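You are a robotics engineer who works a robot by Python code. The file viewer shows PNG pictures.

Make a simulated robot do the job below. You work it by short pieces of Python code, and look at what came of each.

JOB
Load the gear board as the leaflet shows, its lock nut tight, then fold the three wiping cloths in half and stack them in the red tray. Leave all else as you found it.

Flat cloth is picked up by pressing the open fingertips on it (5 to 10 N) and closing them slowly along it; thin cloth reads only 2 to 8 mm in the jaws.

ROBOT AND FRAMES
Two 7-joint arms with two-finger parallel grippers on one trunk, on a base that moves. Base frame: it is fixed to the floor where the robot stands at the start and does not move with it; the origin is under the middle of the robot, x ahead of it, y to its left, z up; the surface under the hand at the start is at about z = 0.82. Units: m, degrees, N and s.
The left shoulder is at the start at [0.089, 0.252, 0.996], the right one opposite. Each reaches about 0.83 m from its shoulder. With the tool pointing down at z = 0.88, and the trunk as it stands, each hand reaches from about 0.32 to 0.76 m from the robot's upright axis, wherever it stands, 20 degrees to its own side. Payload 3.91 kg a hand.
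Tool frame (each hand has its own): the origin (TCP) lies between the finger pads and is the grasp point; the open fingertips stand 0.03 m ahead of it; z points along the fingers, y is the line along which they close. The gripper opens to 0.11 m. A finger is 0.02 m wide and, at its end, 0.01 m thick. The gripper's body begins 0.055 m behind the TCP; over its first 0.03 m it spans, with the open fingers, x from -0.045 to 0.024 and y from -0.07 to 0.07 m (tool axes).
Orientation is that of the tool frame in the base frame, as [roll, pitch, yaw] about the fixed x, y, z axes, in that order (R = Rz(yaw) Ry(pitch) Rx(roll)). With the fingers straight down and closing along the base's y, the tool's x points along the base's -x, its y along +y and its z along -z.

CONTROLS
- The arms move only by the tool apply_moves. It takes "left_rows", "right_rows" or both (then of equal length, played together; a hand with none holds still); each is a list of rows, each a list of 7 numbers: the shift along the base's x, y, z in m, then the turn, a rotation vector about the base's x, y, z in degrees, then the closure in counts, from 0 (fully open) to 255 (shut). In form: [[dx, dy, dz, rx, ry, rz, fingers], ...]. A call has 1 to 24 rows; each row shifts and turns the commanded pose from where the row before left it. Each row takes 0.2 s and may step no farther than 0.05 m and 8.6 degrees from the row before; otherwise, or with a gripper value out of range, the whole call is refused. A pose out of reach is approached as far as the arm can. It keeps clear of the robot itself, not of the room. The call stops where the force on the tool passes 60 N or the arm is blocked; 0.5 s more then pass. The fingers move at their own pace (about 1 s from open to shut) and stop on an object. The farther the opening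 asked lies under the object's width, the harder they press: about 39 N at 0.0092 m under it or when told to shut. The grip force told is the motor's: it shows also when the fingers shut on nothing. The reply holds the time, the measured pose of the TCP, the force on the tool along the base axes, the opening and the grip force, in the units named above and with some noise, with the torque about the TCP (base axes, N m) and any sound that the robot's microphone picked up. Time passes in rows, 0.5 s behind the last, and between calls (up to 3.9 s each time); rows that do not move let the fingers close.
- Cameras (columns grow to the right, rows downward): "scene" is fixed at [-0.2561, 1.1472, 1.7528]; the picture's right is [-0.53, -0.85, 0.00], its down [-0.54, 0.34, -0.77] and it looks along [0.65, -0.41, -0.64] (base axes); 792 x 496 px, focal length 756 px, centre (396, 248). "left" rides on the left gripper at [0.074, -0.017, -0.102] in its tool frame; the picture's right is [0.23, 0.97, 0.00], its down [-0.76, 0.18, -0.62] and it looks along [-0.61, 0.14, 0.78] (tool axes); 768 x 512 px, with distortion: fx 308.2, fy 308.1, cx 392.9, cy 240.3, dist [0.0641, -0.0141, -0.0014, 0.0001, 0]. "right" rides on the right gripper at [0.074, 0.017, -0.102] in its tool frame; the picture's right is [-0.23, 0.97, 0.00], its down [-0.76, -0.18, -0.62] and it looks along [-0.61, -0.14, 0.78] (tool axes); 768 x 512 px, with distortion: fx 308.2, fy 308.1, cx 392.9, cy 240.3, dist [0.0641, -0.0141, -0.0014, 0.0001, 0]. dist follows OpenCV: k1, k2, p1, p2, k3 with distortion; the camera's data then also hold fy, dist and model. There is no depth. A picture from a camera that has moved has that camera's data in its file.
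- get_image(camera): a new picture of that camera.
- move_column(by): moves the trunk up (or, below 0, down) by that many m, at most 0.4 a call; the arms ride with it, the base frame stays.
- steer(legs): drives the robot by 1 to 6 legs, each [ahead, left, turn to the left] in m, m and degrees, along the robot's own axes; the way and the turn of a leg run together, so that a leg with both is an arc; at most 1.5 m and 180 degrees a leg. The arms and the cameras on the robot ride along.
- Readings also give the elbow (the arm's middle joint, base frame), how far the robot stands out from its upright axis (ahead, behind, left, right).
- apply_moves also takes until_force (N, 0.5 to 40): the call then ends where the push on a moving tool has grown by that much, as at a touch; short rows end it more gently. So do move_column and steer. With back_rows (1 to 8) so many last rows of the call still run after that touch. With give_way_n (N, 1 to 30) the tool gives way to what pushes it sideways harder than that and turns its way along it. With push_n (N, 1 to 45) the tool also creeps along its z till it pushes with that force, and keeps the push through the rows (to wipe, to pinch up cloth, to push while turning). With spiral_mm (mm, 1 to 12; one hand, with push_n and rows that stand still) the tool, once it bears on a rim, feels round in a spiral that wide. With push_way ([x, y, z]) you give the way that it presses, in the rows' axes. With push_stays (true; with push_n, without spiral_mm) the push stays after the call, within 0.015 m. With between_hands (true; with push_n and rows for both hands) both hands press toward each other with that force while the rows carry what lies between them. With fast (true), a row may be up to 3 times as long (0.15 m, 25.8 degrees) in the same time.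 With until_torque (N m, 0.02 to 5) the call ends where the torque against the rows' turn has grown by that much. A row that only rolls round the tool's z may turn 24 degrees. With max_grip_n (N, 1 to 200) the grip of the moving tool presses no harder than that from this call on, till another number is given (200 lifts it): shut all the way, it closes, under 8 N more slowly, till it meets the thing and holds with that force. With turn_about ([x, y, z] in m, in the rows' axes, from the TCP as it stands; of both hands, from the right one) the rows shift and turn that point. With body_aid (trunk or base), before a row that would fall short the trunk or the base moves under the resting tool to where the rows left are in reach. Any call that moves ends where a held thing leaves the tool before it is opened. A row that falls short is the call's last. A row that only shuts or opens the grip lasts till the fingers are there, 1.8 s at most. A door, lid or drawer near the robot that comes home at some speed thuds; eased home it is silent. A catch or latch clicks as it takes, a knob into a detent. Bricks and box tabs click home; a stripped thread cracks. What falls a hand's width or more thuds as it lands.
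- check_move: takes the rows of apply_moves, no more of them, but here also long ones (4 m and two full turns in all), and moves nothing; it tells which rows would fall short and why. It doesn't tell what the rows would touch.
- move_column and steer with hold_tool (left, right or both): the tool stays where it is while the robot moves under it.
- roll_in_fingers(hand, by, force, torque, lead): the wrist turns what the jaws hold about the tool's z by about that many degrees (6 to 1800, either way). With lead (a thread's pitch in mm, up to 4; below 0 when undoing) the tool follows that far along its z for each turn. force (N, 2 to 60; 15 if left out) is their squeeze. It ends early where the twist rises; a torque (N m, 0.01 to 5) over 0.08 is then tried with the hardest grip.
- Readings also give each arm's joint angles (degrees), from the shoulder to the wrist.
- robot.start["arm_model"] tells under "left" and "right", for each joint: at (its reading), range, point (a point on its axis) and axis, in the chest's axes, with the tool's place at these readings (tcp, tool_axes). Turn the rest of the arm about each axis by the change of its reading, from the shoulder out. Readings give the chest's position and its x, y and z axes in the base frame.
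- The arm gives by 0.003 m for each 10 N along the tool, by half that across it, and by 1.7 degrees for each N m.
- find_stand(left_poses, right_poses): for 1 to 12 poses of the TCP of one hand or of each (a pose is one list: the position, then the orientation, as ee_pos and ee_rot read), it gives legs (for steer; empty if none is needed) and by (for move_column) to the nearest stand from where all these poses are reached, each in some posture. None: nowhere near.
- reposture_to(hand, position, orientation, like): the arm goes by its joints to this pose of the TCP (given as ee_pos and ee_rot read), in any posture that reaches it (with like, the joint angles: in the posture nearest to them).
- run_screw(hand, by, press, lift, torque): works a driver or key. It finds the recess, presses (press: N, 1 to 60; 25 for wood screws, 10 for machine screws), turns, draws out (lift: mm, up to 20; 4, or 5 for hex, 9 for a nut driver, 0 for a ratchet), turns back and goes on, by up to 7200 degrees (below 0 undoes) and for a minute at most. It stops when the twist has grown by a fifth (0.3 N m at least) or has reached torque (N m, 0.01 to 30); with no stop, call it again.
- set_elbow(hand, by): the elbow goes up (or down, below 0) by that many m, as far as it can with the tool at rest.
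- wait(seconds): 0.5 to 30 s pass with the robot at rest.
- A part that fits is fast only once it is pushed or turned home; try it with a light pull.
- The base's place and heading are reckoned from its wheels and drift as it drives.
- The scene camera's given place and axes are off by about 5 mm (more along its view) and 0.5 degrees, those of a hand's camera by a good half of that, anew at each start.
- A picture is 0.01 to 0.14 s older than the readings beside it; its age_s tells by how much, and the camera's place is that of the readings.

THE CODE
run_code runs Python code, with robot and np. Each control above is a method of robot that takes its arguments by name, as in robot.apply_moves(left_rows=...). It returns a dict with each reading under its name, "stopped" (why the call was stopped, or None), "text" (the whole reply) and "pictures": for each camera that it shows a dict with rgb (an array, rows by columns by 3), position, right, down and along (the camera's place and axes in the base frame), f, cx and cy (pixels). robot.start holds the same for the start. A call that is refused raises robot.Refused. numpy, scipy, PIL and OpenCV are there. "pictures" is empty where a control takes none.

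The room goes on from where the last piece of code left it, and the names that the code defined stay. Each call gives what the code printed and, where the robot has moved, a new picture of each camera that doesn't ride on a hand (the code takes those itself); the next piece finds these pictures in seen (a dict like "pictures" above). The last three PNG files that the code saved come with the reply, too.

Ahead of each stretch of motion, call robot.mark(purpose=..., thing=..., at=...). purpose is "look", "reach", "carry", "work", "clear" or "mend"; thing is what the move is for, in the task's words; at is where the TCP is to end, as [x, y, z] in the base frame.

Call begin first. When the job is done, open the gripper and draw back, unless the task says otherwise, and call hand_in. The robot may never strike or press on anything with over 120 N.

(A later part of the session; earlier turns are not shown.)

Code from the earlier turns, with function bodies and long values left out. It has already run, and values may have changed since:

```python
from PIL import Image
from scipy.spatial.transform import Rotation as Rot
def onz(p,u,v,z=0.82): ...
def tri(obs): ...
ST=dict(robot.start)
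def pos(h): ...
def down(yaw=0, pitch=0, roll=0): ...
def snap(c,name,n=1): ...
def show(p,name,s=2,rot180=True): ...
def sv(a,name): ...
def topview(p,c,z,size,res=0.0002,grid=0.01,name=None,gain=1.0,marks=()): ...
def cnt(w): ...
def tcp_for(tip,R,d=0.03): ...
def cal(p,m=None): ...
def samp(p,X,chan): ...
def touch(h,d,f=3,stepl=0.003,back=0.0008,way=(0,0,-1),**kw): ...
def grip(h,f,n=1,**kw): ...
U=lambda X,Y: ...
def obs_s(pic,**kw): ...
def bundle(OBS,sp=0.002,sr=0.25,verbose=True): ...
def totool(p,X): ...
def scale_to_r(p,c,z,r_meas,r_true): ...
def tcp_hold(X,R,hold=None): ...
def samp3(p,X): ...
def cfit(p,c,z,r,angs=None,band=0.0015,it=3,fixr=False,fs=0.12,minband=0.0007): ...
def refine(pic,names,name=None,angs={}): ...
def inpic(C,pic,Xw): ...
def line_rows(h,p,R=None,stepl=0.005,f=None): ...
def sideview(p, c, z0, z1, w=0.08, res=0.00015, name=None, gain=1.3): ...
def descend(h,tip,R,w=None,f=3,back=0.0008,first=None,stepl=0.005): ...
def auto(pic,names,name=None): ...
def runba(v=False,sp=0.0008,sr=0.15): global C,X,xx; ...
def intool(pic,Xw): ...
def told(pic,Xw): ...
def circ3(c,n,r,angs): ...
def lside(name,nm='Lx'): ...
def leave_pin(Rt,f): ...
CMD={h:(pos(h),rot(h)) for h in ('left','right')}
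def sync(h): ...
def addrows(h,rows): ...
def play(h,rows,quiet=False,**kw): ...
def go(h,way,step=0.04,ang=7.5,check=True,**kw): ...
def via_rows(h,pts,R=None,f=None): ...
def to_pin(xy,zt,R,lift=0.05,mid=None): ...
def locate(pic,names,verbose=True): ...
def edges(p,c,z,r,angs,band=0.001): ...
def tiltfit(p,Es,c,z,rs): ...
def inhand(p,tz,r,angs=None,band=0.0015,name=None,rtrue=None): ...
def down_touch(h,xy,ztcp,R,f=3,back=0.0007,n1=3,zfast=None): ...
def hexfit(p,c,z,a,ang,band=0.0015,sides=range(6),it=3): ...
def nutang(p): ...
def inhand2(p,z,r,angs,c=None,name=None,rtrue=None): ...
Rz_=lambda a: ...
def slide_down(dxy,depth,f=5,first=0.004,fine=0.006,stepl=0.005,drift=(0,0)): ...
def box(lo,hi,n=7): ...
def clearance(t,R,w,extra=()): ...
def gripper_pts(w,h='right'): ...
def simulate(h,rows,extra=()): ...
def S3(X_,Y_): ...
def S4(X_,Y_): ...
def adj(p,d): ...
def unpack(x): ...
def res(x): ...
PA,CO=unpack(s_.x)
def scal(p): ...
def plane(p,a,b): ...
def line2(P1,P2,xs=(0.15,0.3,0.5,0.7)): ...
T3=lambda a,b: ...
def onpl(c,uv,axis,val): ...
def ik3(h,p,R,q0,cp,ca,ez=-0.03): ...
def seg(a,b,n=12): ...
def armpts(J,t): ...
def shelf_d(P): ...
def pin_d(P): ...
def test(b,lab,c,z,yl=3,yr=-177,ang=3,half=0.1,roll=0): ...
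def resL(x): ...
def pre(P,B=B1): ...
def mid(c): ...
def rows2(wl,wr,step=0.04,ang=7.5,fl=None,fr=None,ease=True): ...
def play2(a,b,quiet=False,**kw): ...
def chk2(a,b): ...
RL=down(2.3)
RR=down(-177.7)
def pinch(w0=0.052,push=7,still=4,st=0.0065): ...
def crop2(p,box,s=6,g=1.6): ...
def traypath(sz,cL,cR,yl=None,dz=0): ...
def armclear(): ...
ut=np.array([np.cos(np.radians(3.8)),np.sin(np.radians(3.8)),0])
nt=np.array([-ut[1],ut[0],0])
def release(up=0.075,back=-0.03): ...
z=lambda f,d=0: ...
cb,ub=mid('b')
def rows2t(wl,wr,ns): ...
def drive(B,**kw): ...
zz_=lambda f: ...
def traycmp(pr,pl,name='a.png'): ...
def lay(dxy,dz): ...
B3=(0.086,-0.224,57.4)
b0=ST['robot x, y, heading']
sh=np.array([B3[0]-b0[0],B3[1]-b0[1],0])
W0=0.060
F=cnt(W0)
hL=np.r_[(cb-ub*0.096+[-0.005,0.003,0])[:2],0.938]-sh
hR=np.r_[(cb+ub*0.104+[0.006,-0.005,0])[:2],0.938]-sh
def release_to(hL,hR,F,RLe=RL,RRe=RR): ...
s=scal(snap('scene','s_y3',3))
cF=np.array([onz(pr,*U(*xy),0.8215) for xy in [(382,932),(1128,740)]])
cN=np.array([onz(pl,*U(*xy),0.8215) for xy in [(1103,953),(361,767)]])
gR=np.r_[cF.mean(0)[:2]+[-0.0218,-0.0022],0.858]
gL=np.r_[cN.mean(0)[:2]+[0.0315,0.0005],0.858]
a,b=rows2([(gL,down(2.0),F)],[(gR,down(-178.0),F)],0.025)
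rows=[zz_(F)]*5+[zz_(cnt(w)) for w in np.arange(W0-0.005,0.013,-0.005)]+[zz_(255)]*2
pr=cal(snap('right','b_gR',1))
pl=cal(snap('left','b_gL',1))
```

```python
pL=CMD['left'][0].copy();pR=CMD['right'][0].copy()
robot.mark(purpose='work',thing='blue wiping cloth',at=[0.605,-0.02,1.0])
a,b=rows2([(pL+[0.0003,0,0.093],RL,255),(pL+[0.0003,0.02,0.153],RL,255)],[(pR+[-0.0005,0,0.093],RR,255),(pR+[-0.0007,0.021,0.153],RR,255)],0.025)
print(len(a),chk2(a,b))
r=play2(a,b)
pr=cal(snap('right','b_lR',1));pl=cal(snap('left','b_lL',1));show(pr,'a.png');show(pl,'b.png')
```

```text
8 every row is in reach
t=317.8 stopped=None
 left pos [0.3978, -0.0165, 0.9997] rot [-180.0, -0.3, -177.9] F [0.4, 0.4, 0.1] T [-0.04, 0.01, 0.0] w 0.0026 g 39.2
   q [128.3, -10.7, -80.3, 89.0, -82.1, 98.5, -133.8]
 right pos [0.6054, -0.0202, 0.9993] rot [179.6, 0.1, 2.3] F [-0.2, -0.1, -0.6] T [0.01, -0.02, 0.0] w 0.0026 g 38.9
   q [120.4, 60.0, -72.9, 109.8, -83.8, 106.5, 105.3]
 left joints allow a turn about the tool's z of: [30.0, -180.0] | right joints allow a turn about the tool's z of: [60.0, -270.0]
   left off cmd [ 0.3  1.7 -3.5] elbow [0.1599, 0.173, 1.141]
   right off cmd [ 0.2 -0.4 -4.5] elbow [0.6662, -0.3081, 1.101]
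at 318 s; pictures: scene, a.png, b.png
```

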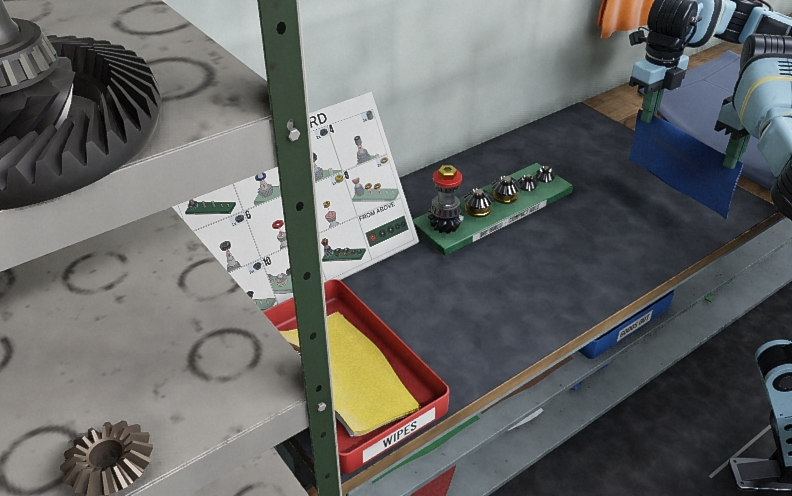

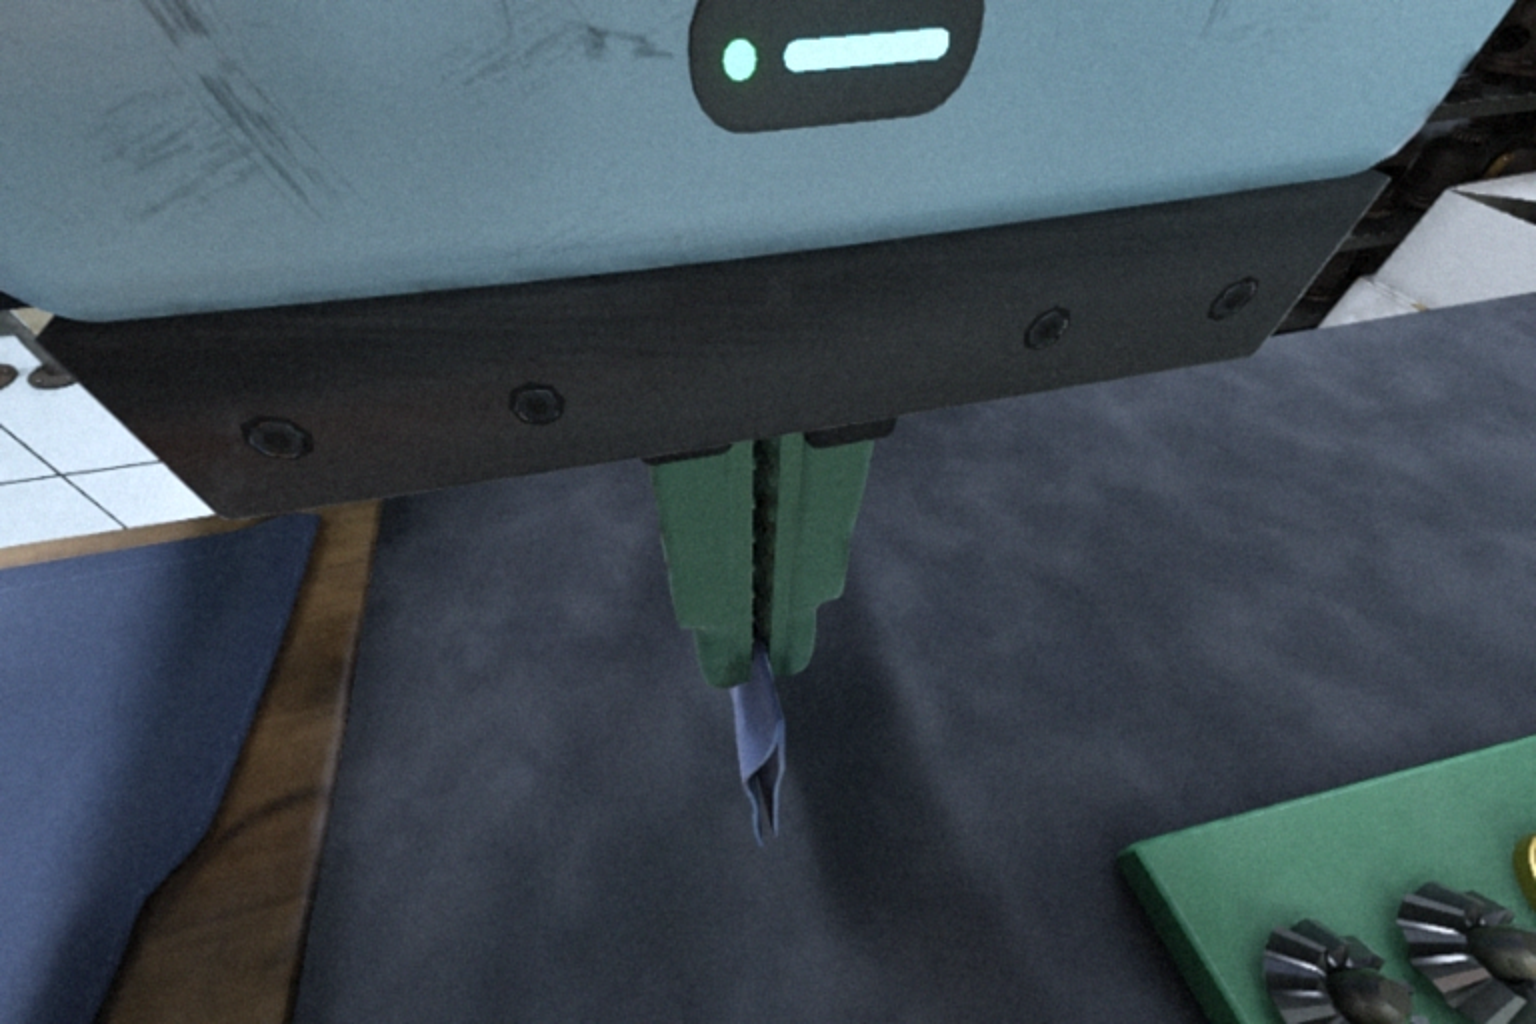

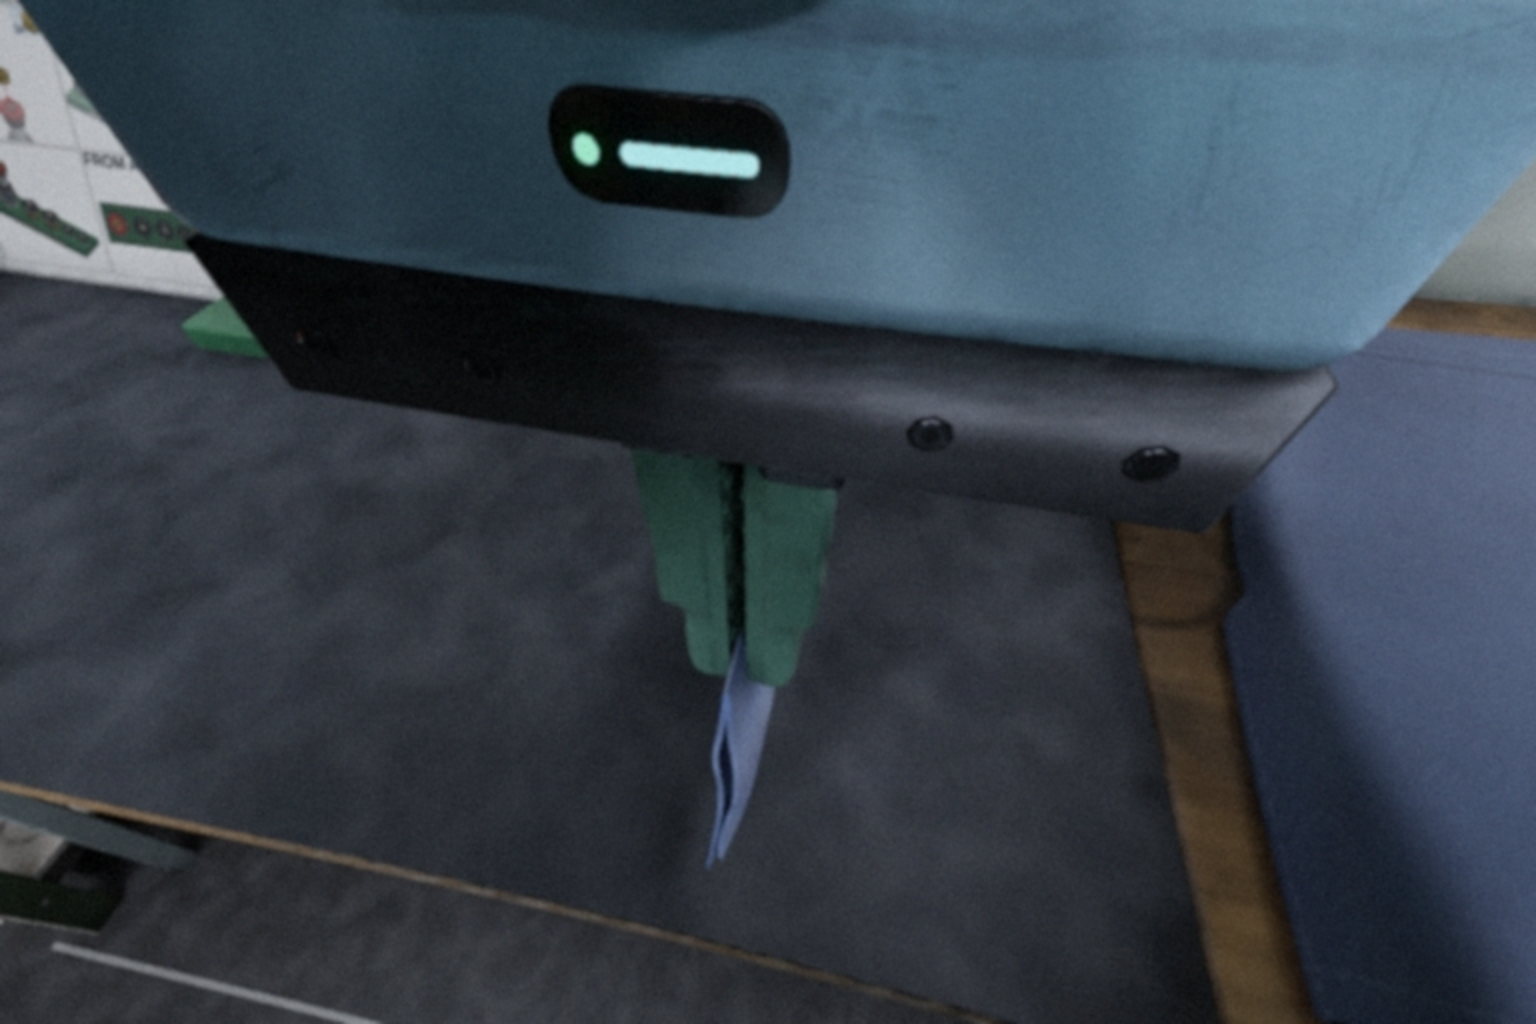

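```python
robot.mark(purpose='carry',thing='blue wiping cloth',at=[0.568,0.826,0.874])
r=drive((0.048,0.324,57.8))
pr=cal(snap('right','b_tR',2));pl=cal(snap('left','b_tL',2))
a=topview(pr,(0.47,0.80),0.867,(0.40,0.30),0.0005,0.02,None,1.2);b=topview(pl,(0.47,0.80),0.867,(0.40,0.30),0.0005,0.02,None,1.5)
sv(np.concatenate([a,b],1),'b.png');traycmp(pr,pl);show(pr,'c.png')
```

```text
t=321.6 stopped=None
 left pos [0.362, 0.5609, 0.9994] rot [180.0, -0.3, -177.6] F [0.6, 0.6, -0.4] T [-0.06, 0.03, 0.0] w 0.0026 g 39.2
   q [128.2, -10.7, -80.3, 89.1, -82.1, 98.5, -133.7]
 right pos [0.5698, 0.5583, 0.9991] rot [179.6, 0.1, 2.6] F [0.0, 0.3, -0.5] T [-0.05, 0.03, 0.0] w 0.0026 g 39.0
   q [120.4, 60.0, -72.9, 109.9, -83.8, 106.5, 105.3]
 
[0.0474, 0.337, 56.9]
at 322 s; pictures: scene, b.png, a.png, c.png
```

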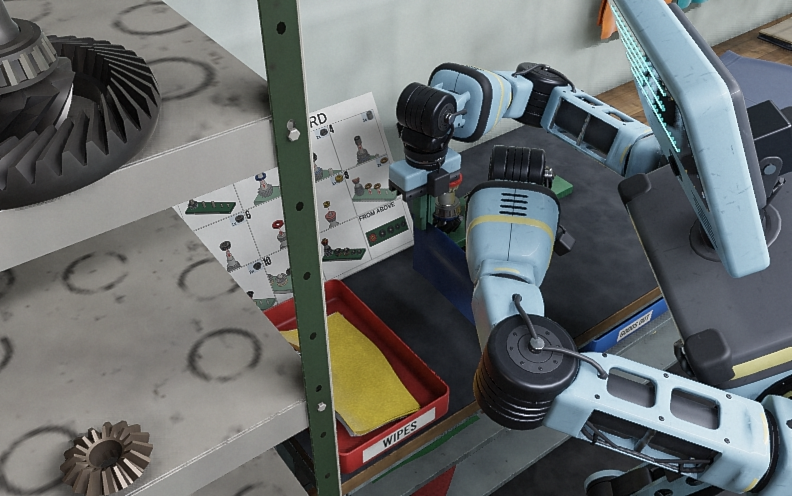

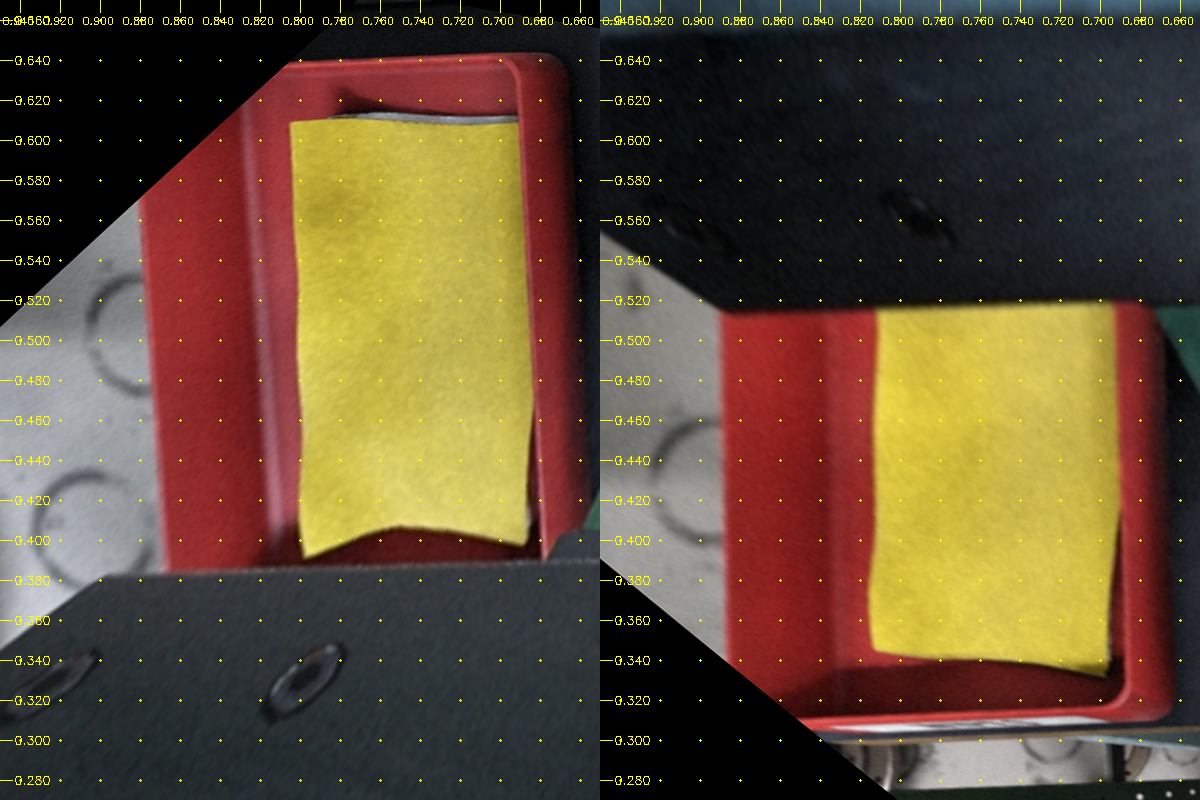

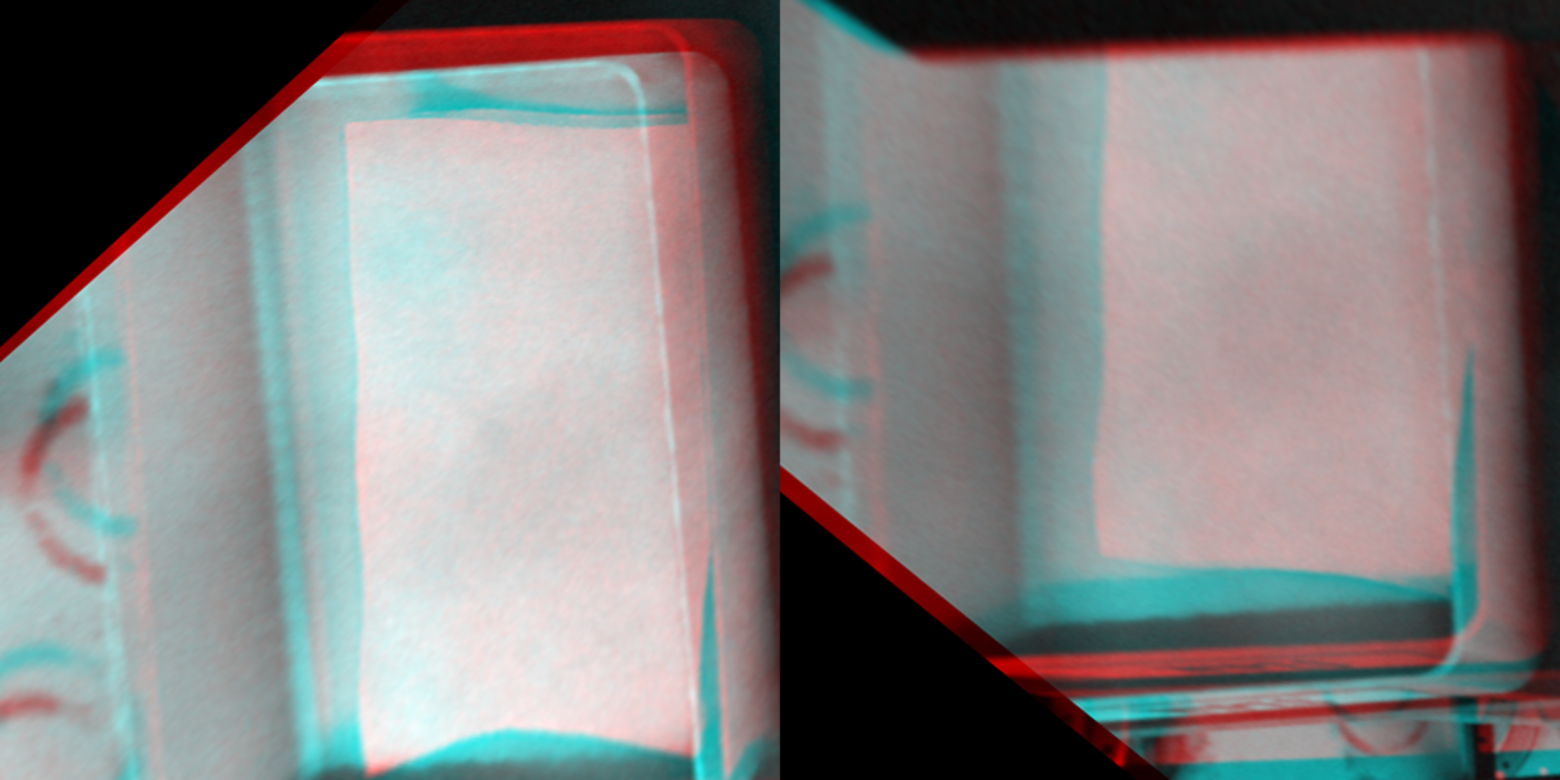

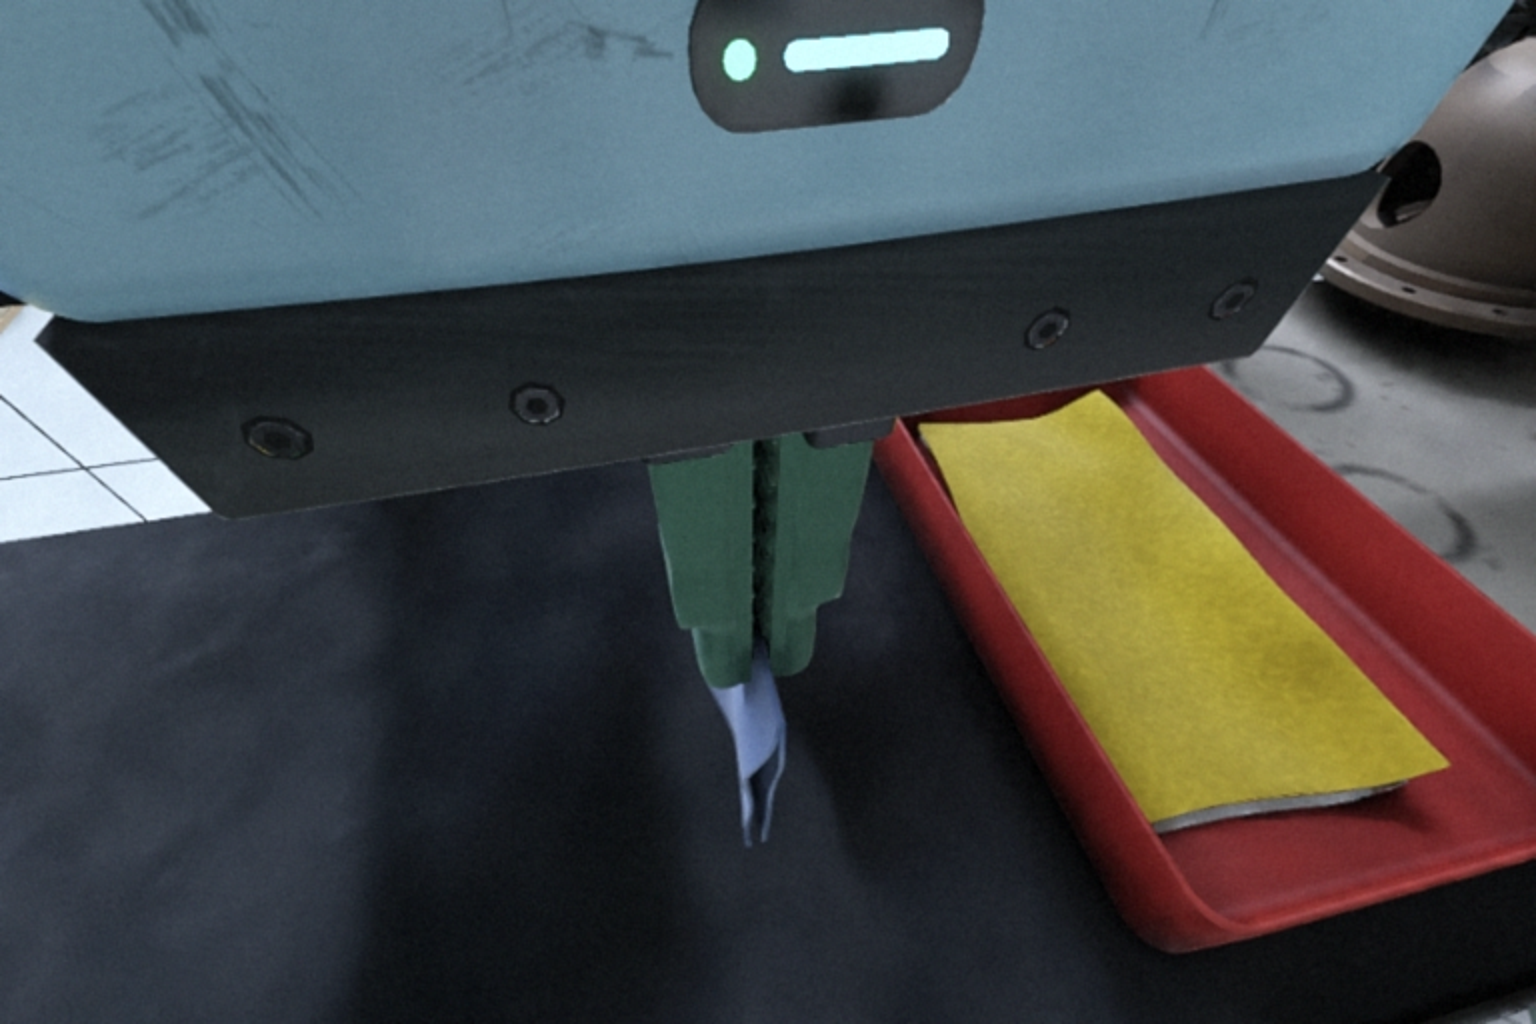

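```python
# world (old frame) -> told frame now
th=-1.2;c_old=np.array([0.463,0.7975,0]);dd=np.array([0.012,-0.0112,0])
def to_old(p):
    q=dict(p);R=Rz_(-th);q['position']=R.apply(p['position']-c_old-dd)+c_old
    for k in ('right','down','along'): q[k]=R.apply(p[k])
    return q
sy=scal('s_y3');pro=to_old(pr)
print('near fold corner',tri([(pro,*U(1098,389)),(sy,250+412/4,260+688/4)]))
print('near free corner',tri([(pro,*U(917,423)),(sy,250+682/4,260+590/4)]))
print('far fold corner at z',[onz(pro,*U(1449,767),z).round(4) for z in (0.83,0.84,0.85)])
def lay(dxy,dz,th=0):
    d=np.linalg.norm((CMD['right'][0]-CMD['left'][0])[:2])-0.0003
    c=(np.array([0.360,0.7965])+[0.566,0.7985])/2+dxy;u=Rz_(th).apply([0.206,0.002,0])[:2];u/=np.linalg.norm(u)
    SZ=[(-0.135,0.953),(-0.07,0.932),(-0.035,0.903+dz/4),(-0.005,0.872+dz/2),(0.016,0.848+dz),(0.026,0.838+dz),(0.029,0.835+dz)]
    n=Rz_(th).apply([-0.065,1.0,0]);YL=[3,5,8,10,12,13,13]
    wl=[(np.r_[c-u*d/2,z+0.03]+n*s_,down(y+th),255) for (s_,z),y in zip(SZ,YL)];wr=[(np.r_[c+u*d/2,z+0.03]+n*s_,down(-176.2+th),255) for s_,z in SZ]
    return rows2t(wl,wr,[4,3,3,4,3,2,1]),wl,wr
(a,b),wl,wr=lay(dd[:2],0.011,th);print(np.linalg.norm(np.array(b)[:,:3],axis=1).round(3),chk2(a,b))
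q,e_,J=ik3('left',wl[-1][0],wl[-1][1],np.array(ST['left_joint angles']),ST['chest position'],ST['chest axes'],ez=-0.02);P=armpts(J,wl[-1][0]);P=Rz_(-th).apply(P-c_old-dd)+c_old
print(q.round(),shelf_d(P),wl[-1][0],wr[-1][0])
```

```text
near fold corner (array([0.3493, 0.8362, 0.8393]), [np.float64(9.34143995468034e-05), np.float64(9.341439954690765e-05)])
near free corner (array([0.3429, 0.7214, 0.8246]), [np.float64(0.00017804109608973855), np.float64(0.00017804109608949708)])
far fold corner at z [array([0.5916, 0.8586, 0.83  ]), array([0.5931, 0.8476, 0.84  ]), array([0.5947, 0.8366, 0.85  ])]
[0.024 0.024 0.023 0.023 0.024 0.024 0.02  0.016 0.015 0.013 0.011 0.01  0.01  0.01  0.01  0.01  0.009 0.008 0.006 0.004] every row is in reach
[ 117.    4.  -89.   65.  -93.   89. -164.] 0.10405519590384016 [0.37   0.8165 0.876 ] [0.5775 0.8142 0.876 ]
at 323 s; pictures: scene
```

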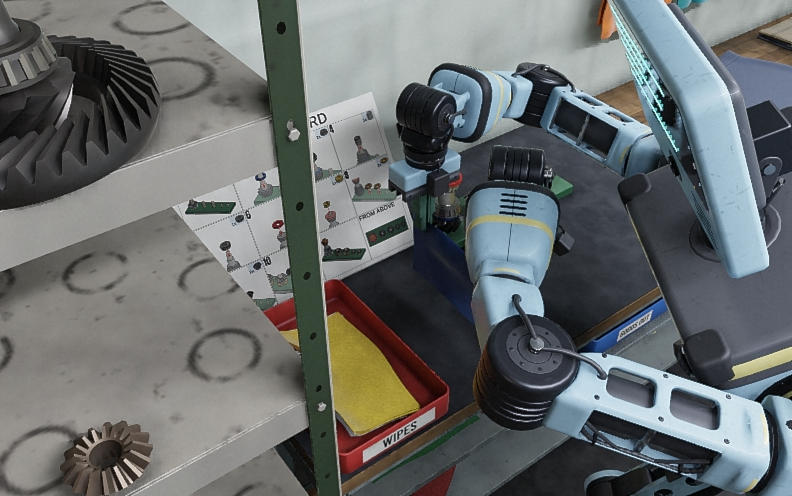

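```python
(a,b),wl,wr=lay(dd[:2],0.012,th)
robot.mark(purpose='carry',thing='blue wiping cloth',at=[float(x) for x in wr[-1][0]])
r=play2(a,b)
pr=cal(snap('right','b_dR',1));pl=cal(snap('left','b_dL',1));show(pr,'a.png');show(pl,'b.png')
```

```text
t=327.8 stopped=None
 left pos [0.3702, 0.8171, 0.8771] rot [-180.0, 0.0, -168.4] F [0.6, 0.1, 0.0] T [-0.05, 0.06, -0.04] w 0.0026 g 39.0
   q [116.7, 4.0, -88.6, 65.2, -93.7, 89.4, -164.4]
 right pos [0.578, 0.8148, 0.8771] rot [179.8, -0.2, 2.7] F [-0.2, 0.1, 0.1] T [-0.07, -0.03, 0.0] w 0.0026 g 38.9
   q [114.9, 12.6, -80.5, 39.7, -100.0, 91.3, 81.0]
 left joints allow a turn about the tool's z of: [0.0, -340.0] | right joints allow a turn about the tool's z of: [90.0, -250.0]
   left off cmd [0.2 0.6 0.1] elbow [0.061, 0.8091, 1.0719]
   right off cmd [0.5 0.6 0.1] elbow [0.5139, 0.513, 1.066]
at 328 s; pictures: scene, a.png, b.png
```

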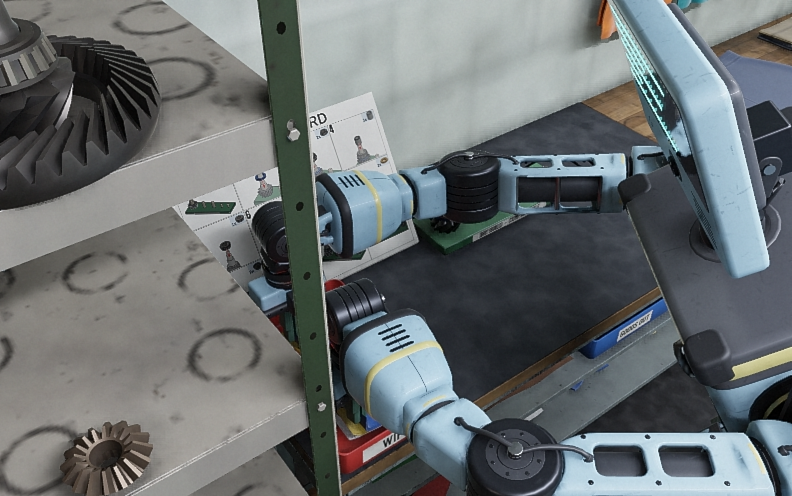

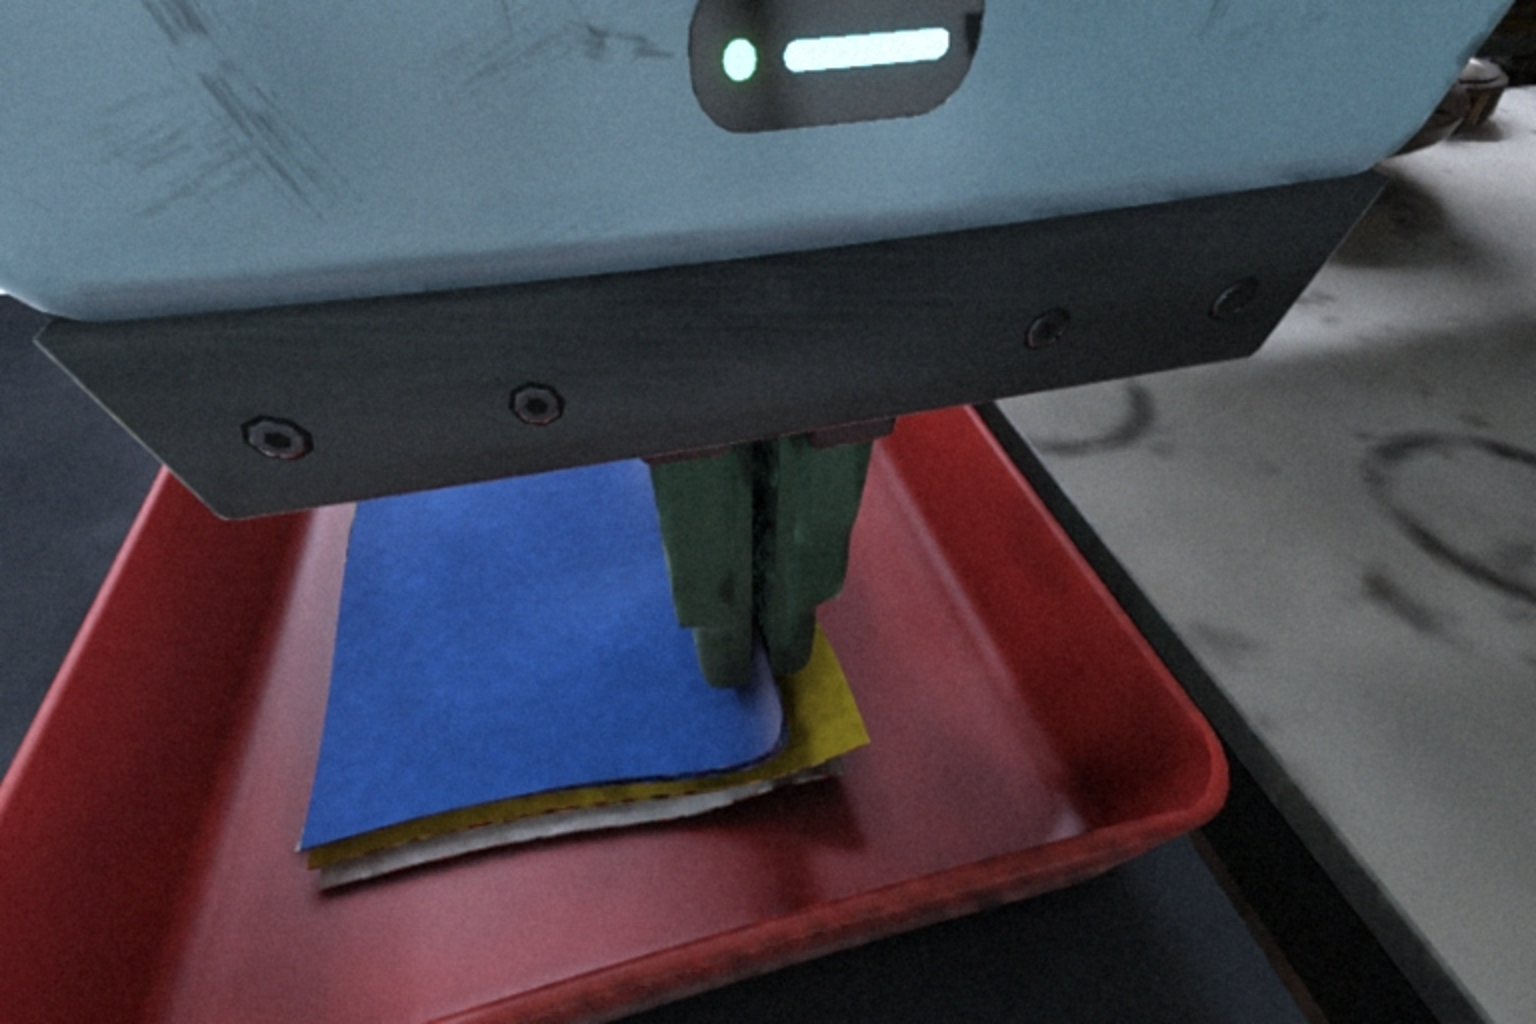

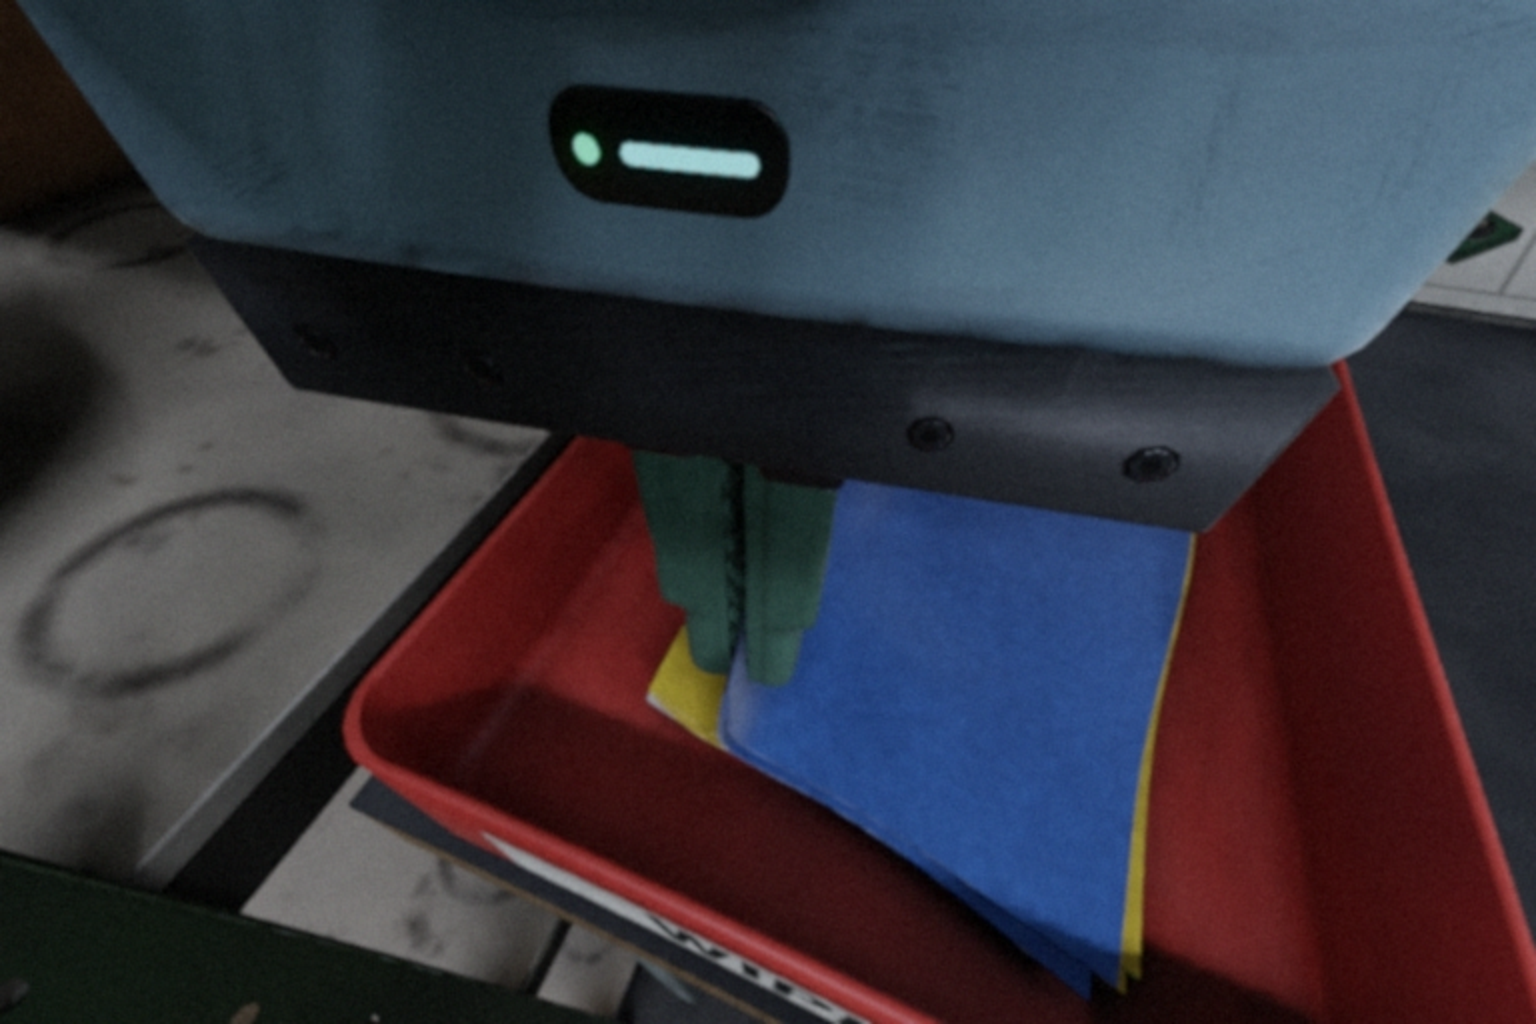

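```python
ut=Rz_(th).apply(ut);nt=Rz_(th).apply(nt)
eL=np.array([0.365,0.625,1.005]);eR=np.array([0.575,0.625,1.005])
a,b=release_to(eL,eR,0.0,down(4),down(-177.5));print(np.linalg.norm(np.array(b)[:,:3],axis=1).round(3),[x[6] for x in b],chk2(a,b))
robot.mark(purpose='clear',thing='blue wiping cloth',at=[float(x) for x in eR])
r=play2(a,b)
pr=cal(snap('right','endR',3));pl=cal(snap('left','endL',3));show(pr,'a.png');show(pl,'b.png')
s=scal(snap('scene','s_end',4));Image.fromarray(s['rgb']).crop((250,130,610,490)).resize((1260,1260),Image.BICUBIC).save('c.png')
```

```text
[0.003 0.004 0.008 0.008 0.011 0.014 0.024 0.034 0.032 0.035 0.034 0.031 0.024 0.015] [232.0, 209.0, 209.0, 209.0, 206.0, 204.0, 189.0, 174.0, 139.0, 104.0, 70.0, 35.0, 0.0, 0.0] every row is in reach
t=331.1 stopped=None
 left pos [0.3644, 0.6247, 1.005] rot [179.8, 0.0, -175.7] F [0.3, 0.3, 0.1] T [-0.04, 0.03, 0.01] w 0.1096 g 0.1
   q [127.4, -5.1, -80.1, 86.2, -83.5, 99.8, -140.5]
 right pos [0.5753, 0.6253, 1.0055] rot [180.0, 0.0, 2.6] F [0.1, 0.4, 0.3] T [-0.05, 0.01, -0.01] w 0.1099 g 0.0
   q [122.5, 49.4, -75.7, 96.7, -86.6, 105.7, 102.5]
 left joints allow a turn about the tool's z of: [30.0, -330.0] | right joints allow a turn about the tool's z of: [70.0, -270.0]
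   left off cmd [-0.6 -0.3  0. ] elbow [0.1007, 0.7739, 1.1399]
   right off cmd [0.3 0.3 0.5] elbow [0.624, 0.3331, 1.11]
at 331 s; pictures: scene, a.png, b.png, c.png
```

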